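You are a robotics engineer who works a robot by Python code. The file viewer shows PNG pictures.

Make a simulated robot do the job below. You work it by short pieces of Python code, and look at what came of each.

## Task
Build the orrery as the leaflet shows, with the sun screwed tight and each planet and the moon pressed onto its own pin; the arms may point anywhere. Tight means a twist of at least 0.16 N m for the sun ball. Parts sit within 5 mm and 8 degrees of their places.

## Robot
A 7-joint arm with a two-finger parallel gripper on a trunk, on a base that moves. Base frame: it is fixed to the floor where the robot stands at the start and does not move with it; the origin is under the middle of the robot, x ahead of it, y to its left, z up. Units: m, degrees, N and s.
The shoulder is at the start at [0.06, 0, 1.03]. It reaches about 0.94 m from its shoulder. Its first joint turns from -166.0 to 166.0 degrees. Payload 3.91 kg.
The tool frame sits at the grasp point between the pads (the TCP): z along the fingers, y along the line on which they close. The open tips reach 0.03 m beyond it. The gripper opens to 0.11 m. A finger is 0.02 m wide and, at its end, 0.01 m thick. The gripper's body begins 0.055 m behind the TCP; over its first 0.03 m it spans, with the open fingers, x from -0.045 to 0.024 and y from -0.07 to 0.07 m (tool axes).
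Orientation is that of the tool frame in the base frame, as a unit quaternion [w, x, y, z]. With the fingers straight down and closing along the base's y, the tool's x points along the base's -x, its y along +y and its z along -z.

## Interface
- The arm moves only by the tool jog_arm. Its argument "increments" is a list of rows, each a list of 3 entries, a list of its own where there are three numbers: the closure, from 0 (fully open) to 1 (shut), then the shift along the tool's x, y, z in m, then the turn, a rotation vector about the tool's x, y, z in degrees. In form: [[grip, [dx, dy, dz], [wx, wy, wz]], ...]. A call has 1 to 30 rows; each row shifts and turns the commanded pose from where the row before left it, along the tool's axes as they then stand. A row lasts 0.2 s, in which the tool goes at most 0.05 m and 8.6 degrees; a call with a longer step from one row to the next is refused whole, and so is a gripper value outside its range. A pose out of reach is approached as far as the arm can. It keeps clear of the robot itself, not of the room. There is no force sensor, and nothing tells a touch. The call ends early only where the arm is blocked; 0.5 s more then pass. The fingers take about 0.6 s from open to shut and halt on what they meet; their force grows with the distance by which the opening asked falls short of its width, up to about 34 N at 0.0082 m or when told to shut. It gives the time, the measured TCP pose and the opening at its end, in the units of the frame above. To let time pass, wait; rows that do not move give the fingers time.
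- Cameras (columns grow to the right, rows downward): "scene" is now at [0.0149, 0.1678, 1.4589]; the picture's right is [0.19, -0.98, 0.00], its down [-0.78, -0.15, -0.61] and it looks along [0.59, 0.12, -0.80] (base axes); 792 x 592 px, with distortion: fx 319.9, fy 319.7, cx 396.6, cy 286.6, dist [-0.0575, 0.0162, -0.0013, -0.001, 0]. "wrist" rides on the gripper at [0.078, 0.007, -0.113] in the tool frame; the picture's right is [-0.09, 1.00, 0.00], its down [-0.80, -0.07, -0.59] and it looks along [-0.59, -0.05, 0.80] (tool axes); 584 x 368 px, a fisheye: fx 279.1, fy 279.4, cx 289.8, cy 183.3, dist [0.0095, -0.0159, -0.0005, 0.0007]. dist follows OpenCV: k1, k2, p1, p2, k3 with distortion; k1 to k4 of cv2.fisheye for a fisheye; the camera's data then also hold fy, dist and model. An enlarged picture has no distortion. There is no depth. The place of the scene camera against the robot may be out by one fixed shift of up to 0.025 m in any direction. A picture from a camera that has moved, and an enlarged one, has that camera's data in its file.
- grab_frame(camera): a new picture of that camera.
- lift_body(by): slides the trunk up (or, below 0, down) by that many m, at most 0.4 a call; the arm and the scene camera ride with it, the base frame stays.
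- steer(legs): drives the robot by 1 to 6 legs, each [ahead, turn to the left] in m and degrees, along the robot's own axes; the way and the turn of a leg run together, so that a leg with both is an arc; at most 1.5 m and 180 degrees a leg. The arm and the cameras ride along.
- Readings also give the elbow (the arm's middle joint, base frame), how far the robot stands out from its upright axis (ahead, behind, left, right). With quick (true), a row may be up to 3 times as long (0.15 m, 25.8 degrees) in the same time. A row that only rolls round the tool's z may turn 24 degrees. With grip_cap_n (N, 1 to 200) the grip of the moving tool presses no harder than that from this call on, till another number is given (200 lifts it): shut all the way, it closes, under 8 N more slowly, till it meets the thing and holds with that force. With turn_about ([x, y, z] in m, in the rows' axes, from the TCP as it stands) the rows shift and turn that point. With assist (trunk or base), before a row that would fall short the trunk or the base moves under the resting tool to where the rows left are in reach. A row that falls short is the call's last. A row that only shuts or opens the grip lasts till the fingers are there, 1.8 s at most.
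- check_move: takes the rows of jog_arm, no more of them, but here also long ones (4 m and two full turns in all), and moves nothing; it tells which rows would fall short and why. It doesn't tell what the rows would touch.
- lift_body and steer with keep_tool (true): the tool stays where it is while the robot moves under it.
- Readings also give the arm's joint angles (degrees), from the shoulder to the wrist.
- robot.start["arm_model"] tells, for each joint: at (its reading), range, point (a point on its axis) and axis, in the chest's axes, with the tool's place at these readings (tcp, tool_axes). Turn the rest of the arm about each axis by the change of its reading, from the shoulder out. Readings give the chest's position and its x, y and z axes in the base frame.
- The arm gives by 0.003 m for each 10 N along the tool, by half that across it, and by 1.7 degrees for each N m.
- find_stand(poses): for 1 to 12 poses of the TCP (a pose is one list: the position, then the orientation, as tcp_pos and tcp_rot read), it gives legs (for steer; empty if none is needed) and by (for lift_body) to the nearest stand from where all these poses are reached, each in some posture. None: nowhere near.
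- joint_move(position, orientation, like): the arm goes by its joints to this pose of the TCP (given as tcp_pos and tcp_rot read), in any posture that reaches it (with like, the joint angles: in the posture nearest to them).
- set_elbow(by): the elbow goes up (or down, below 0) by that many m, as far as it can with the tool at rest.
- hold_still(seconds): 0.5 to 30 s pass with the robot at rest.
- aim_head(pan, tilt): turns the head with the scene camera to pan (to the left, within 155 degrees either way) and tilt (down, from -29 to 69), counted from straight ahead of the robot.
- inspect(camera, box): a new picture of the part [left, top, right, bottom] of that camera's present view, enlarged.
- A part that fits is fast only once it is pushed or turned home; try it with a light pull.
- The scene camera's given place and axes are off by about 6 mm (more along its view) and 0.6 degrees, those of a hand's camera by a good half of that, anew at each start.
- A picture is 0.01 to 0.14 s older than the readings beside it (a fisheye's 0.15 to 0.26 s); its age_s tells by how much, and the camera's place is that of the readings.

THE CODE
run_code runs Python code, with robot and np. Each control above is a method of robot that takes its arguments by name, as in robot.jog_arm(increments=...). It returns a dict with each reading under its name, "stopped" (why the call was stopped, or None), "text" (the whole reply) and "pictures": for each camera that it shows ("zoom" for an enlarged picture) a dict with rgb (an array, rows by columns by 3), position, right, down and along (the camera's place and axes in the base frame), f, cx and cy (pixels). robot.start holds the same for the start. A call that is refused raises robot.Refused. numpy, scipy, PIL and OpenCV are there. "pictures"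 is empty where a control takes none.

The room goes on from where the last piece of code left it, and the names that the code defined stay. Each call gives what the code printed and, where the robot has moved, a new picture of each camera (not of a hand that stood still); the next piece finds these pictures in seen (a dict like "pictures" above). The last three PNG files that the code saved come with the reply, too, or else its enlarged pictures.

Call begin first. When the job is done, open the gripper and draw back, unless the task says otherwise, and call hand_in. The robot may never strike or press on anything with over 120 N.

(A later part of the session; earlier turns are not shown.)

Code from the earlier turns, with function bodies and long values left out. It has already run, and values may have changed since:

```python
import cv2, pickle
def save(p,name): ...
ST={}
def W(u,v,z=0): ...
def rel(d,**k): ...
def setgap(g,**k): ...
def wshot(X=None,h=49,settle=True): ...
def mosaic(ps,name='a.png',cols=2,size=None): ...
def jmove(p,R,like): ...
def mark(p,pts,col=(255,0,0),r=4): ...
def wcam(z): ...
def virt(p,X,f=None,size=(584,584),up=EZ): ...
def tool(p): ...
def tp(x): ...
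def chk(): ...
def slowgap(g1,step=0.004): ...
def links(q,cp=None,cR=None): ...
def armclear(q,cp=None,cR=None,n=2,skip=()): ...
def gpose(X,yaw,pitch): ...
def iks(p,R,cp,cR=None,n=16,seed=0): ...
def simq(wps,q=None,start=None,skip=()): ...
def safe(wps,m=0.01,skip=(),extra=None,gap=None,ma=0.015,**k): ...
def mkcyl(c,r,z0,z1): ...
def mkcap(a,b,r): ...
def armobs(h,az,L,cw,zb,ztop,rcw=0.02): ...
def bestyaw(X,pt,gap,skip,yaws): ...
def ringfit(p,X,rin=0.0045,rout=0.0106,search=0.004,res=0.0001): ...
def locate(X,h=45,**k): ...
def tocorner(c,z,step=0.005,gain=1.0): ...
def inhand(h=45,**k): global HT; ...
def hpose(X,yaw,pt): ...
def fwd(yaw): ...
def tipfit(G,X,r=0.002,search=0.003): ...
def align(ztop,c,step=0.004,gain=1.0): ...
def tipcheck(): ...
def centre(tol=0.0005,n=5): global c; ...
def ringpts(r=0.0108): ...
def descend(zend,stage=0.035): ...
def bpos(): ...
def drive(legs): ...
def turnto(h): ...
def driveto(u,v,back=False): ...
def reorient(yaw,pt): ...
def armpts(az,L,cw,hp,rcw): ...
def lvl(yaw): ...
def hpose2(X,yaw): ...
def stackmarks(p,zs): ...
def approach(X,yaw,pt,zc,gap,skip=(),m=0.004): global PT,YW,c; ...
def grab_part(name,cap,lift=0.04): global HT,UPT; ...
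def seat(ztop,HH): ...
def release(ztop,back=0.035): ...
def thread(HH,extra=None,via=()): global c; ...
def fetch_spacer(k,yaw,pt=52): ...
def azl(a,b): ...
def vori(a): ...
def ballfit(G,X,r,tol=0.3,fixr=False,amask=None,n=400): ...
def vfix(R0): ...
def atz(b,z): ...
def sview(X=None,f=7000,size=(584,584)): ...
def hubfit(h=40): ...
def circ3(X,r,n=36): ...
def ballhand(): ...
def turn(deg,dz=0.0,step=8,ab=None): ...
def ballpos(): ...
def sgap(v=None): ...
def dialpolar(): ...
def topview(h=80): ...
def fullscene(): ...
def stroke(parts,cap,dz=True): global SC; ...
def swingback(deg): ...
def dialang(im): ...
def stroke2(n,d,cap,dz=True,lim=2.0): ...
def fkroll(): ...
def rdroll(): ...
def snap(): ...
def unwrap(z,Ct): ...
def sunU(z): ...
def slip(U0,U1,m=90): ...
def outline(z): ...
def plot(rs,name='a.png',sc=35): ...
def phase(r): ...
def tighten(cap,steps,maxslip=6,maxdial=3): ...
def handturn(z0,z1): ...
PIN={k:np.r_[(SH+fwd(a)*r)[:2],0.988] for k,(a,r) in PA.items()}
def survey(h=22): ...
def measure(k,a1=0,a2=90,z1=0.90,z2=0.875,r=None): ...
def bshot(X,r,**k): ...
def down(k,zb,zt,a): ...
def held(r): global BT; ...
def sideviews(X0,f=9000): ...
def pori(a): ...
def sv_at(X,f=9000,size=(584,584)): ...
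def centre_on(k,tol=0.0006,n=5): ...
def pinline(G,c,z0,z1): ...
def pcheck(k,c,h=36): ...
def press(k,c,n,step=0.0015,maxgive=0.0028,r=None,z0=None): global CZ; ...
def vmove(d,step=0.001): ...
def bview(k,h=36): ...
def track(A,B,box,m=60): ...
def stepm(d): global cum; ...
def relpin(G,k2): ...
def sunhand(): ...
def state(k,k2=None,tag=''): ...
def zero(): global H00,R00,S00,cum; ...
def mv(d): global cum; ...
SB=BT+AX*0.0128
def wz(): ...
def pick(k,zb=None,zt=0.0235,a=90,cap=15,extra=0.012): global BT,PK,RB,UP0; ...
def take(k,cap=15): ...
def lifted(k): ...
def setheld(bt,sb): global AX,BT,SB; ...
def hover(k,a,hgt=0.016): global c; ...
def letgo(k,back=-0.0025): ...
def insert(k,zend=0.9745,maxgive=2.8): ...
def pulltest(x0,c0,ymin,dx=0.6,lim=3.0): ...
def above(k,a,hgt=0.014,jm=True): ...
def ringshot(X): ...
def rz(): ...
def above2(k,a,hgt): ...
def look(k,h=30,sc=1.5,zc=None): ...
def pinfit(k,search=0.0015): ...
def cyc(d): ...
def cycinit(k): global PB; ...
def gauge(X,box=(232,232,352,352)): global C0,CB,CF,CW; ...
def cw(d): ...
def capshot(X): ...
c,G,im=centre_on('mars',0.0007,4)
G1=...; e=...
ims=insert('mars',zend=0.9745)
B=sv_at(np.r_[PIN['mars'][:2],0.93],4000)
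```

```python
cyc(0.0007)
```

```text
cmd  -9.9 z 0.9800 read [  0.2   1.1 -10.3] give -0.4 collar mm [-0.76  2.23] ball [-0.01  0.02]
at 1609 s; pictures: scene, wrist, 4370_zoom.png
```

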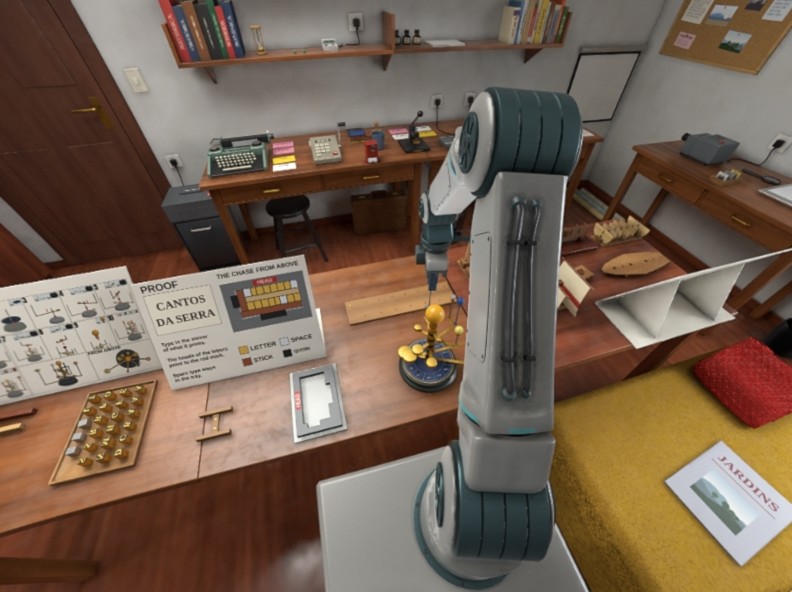

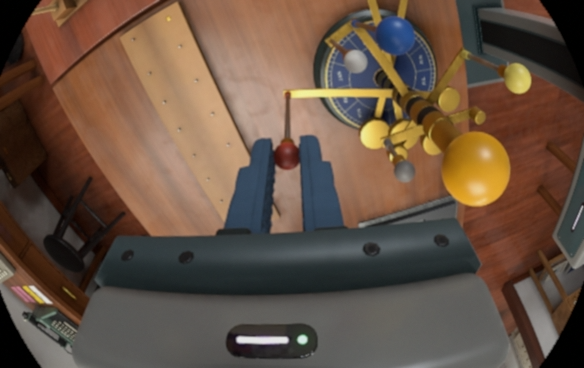

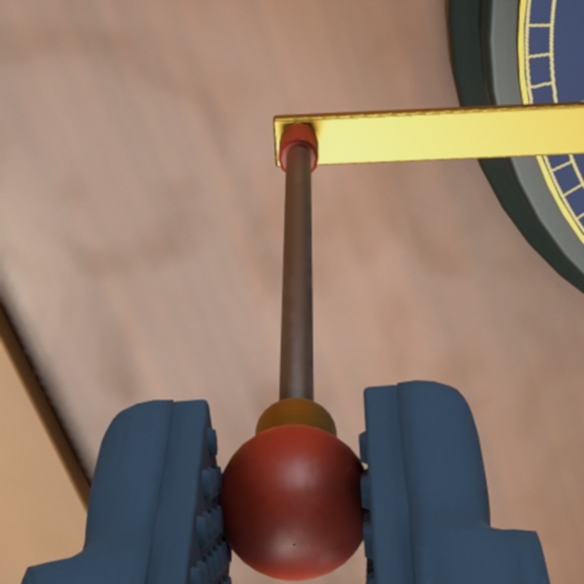

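```python
ims=letgo('mars',back=-0.002); mosaic(ims)
```

```text
cmd -11.9 z 0.9792 read [  0.1  -0.2 -11.1] give 0.8 collar mm [0.38 2.25] ball [-0.02  0.05]
gap 0.0234
cmd -11.9 z 0.9780 read [  0.6   1.2 -12.3] give -0.4 collar mm [-0.35  2.41] ball [-0.69 -0.02]
mars rests at [0.23   0.155  0.9949]
at [0.2284 0.1536 1.0682] err mm [-0.4 -2.5  0.5] deg 0.23 q [ 18.7  28.7   8.2 103.   -6.2  48.7 -83.9] gap 0.0243
at 1616 s; pictures: scene, wrist, a.png
```

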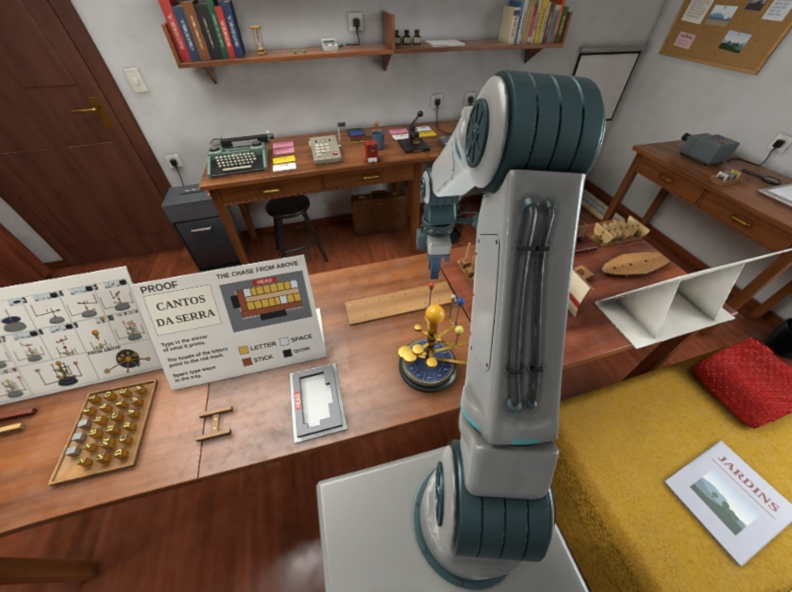

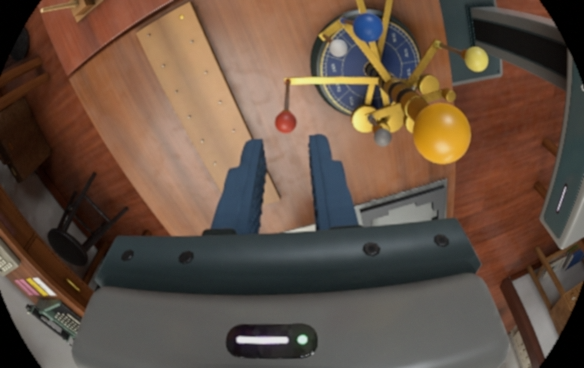

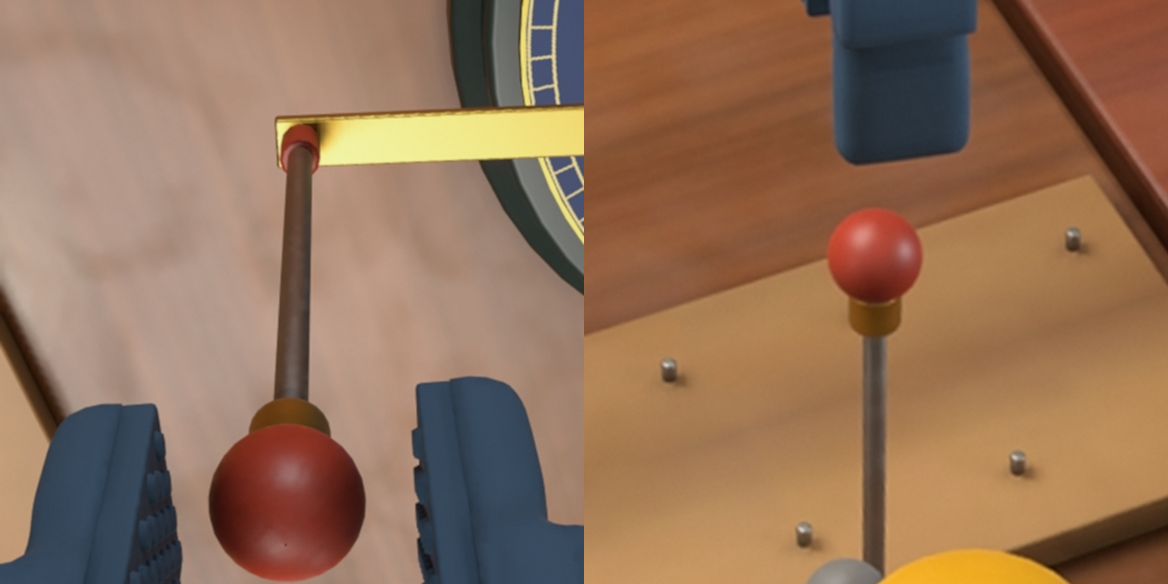

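```python
safe([(np.r_[ST['p'][:2],1.20],None)],m=0.003,step=0.02)
setgap(0.11,grip_cap_n=200)
jmove(W(0.05,0.42,1.32),vori(0),[-25,0,-5,95,0,85,20])
wshot()
A=sv_at(W(0.135,0.125,0.91),2300); save(A,'a.png')
```

```text
clear [(0.0498, 'fing', 'mars'), (0.0594, 'fing', 'aMars')] (0.22, 'fore', 'sun')
at [0.2282 0.155  1.2003] err mm [-0.7  1.3  0.3] deg 0.00 q [ 19.6  19.9   9.3  93.   -4.2  67.4 -85.7] gap 0.0243
   arm [(0.315, 'upper', 'venus')]
gap 0.1102
jm at [0.049  0.4195 1.3202] [-23.   -6.8   3.2 105.7   0.2  81.   25.7] elbow [-0.2649  0.269   1.5426]
at 1622 s; pictures: scene, wrist, a.png
```

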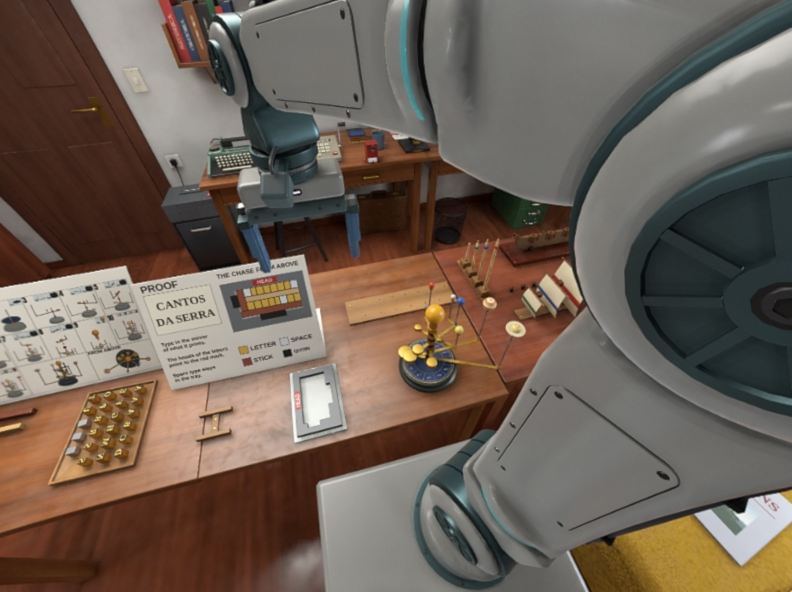

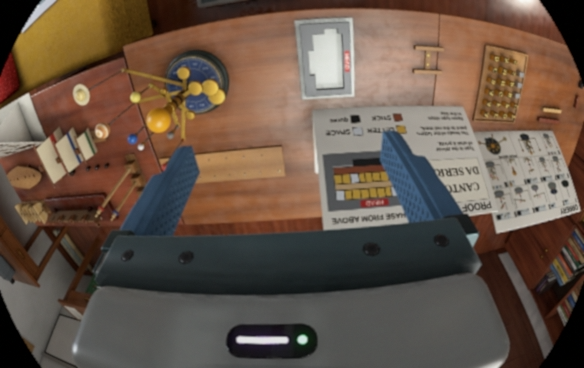

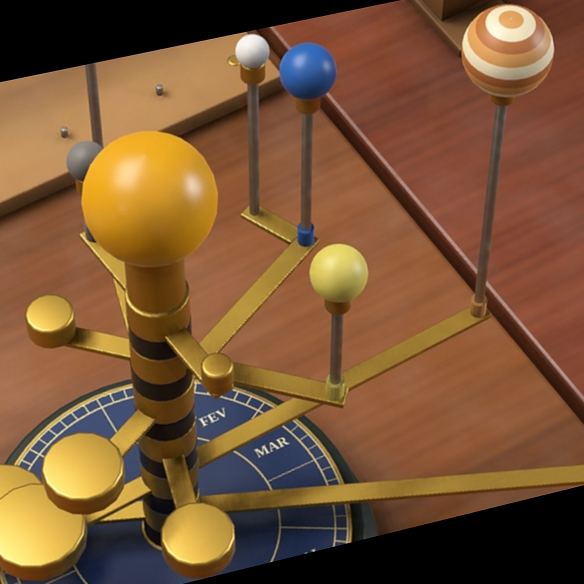

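```python
z=robot.inspect(camera='scene',box=[380,270,550,400]); save(z['pictures']['zoom']['rgb'],'a.png')
z=robot.inspect(camera='scene',box=[0,262,170,400]); save(z['pictures']['zoom']['rgb'],'b.png')
z=robot.inspect(camera='wrist',box=[60,35,240,175]); save(z['pictures']['zoom']['rgb'],'c.png')
```

```text
at 1622 s; pictures: a.png, b.png, c.png
```

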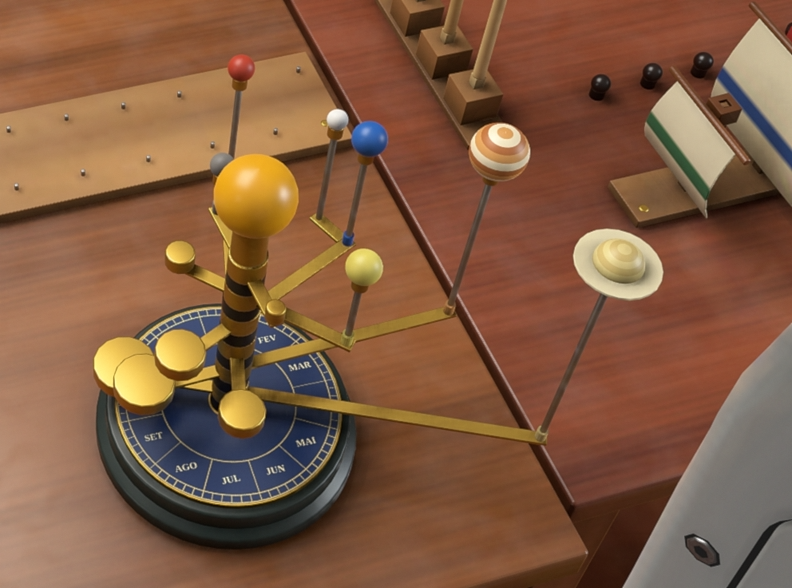

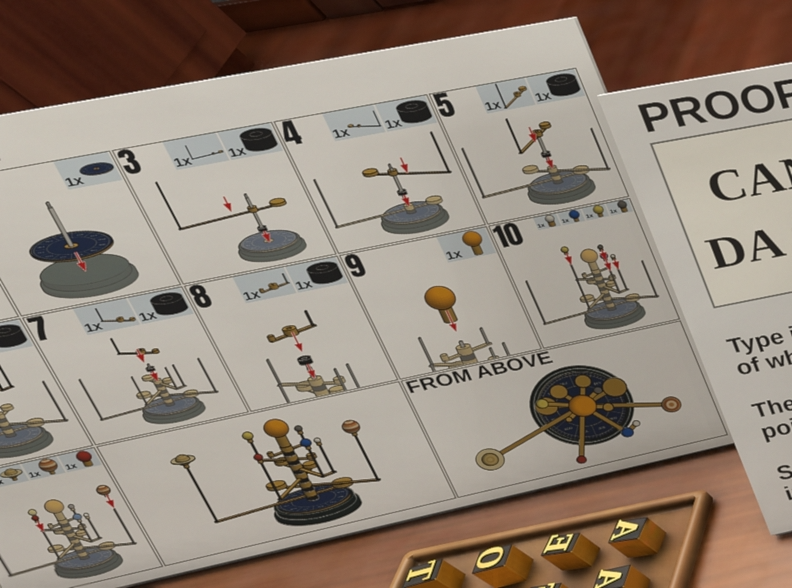

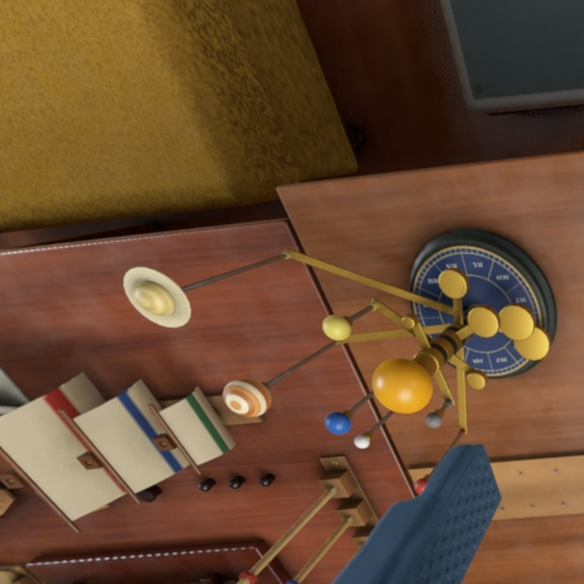

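```python
z0=robot.inspect(camera='scene',box=[380,270,550,400])['pictures']['zoom']['rgb']
r=robot.hold_still(seconds=10)
z1=robot.inspect(camera='scene',box=[380,270,550,400])['pictures']['zoom']['rgb']
g0=cv2.GaussianBlur(z0.astype(np.float32).mean(2),(0,0),1.5); g1=cv2.GaussianBlur(z1.astype(np.float32).mean(2),(0,0),1.5)
print('max diff',np.abs(g0-g1*g0.mean()/g1.mean()).max(), r.get('tcp_pos'), r.get('stopped'))
save(z1,'a.png')
z=robot.inspect(camera='scene',box=[412,275,502,345]); save(z['pictures']['zoom']['rgb'],'b.png')
```

```text
max diff 9.133751 [0.5665, 0.2046, 1.3201] None
at 1632 s; pictures: scene, wrist, a.png, b.png
```

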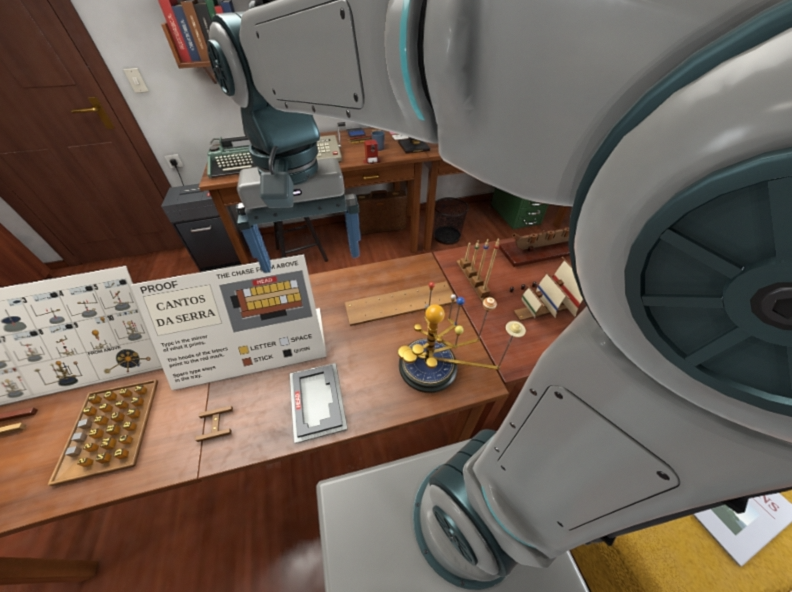

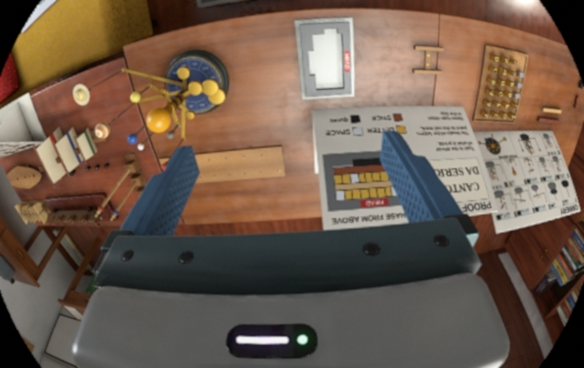

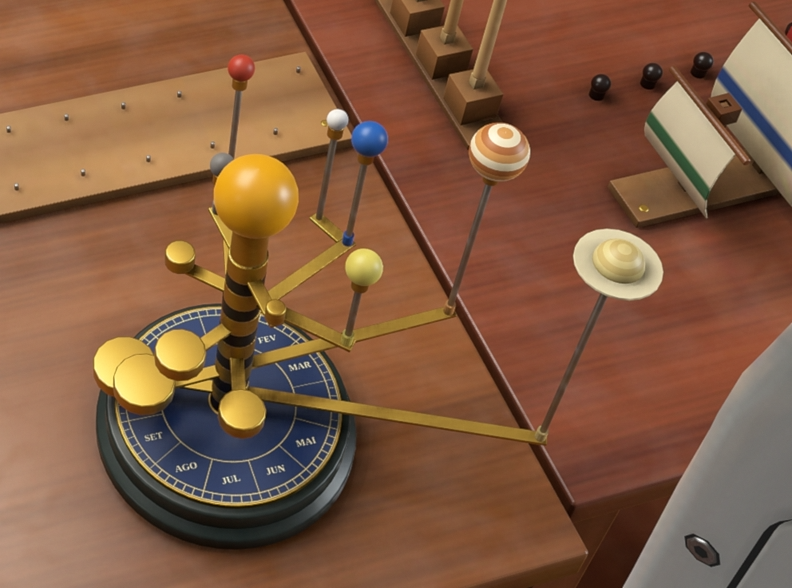

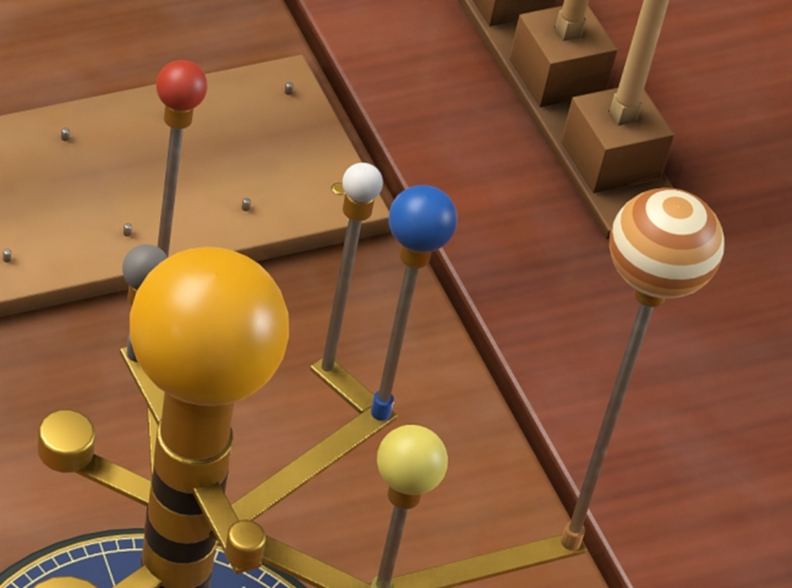

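Request:
hand_in()

```text
Handed in.
```

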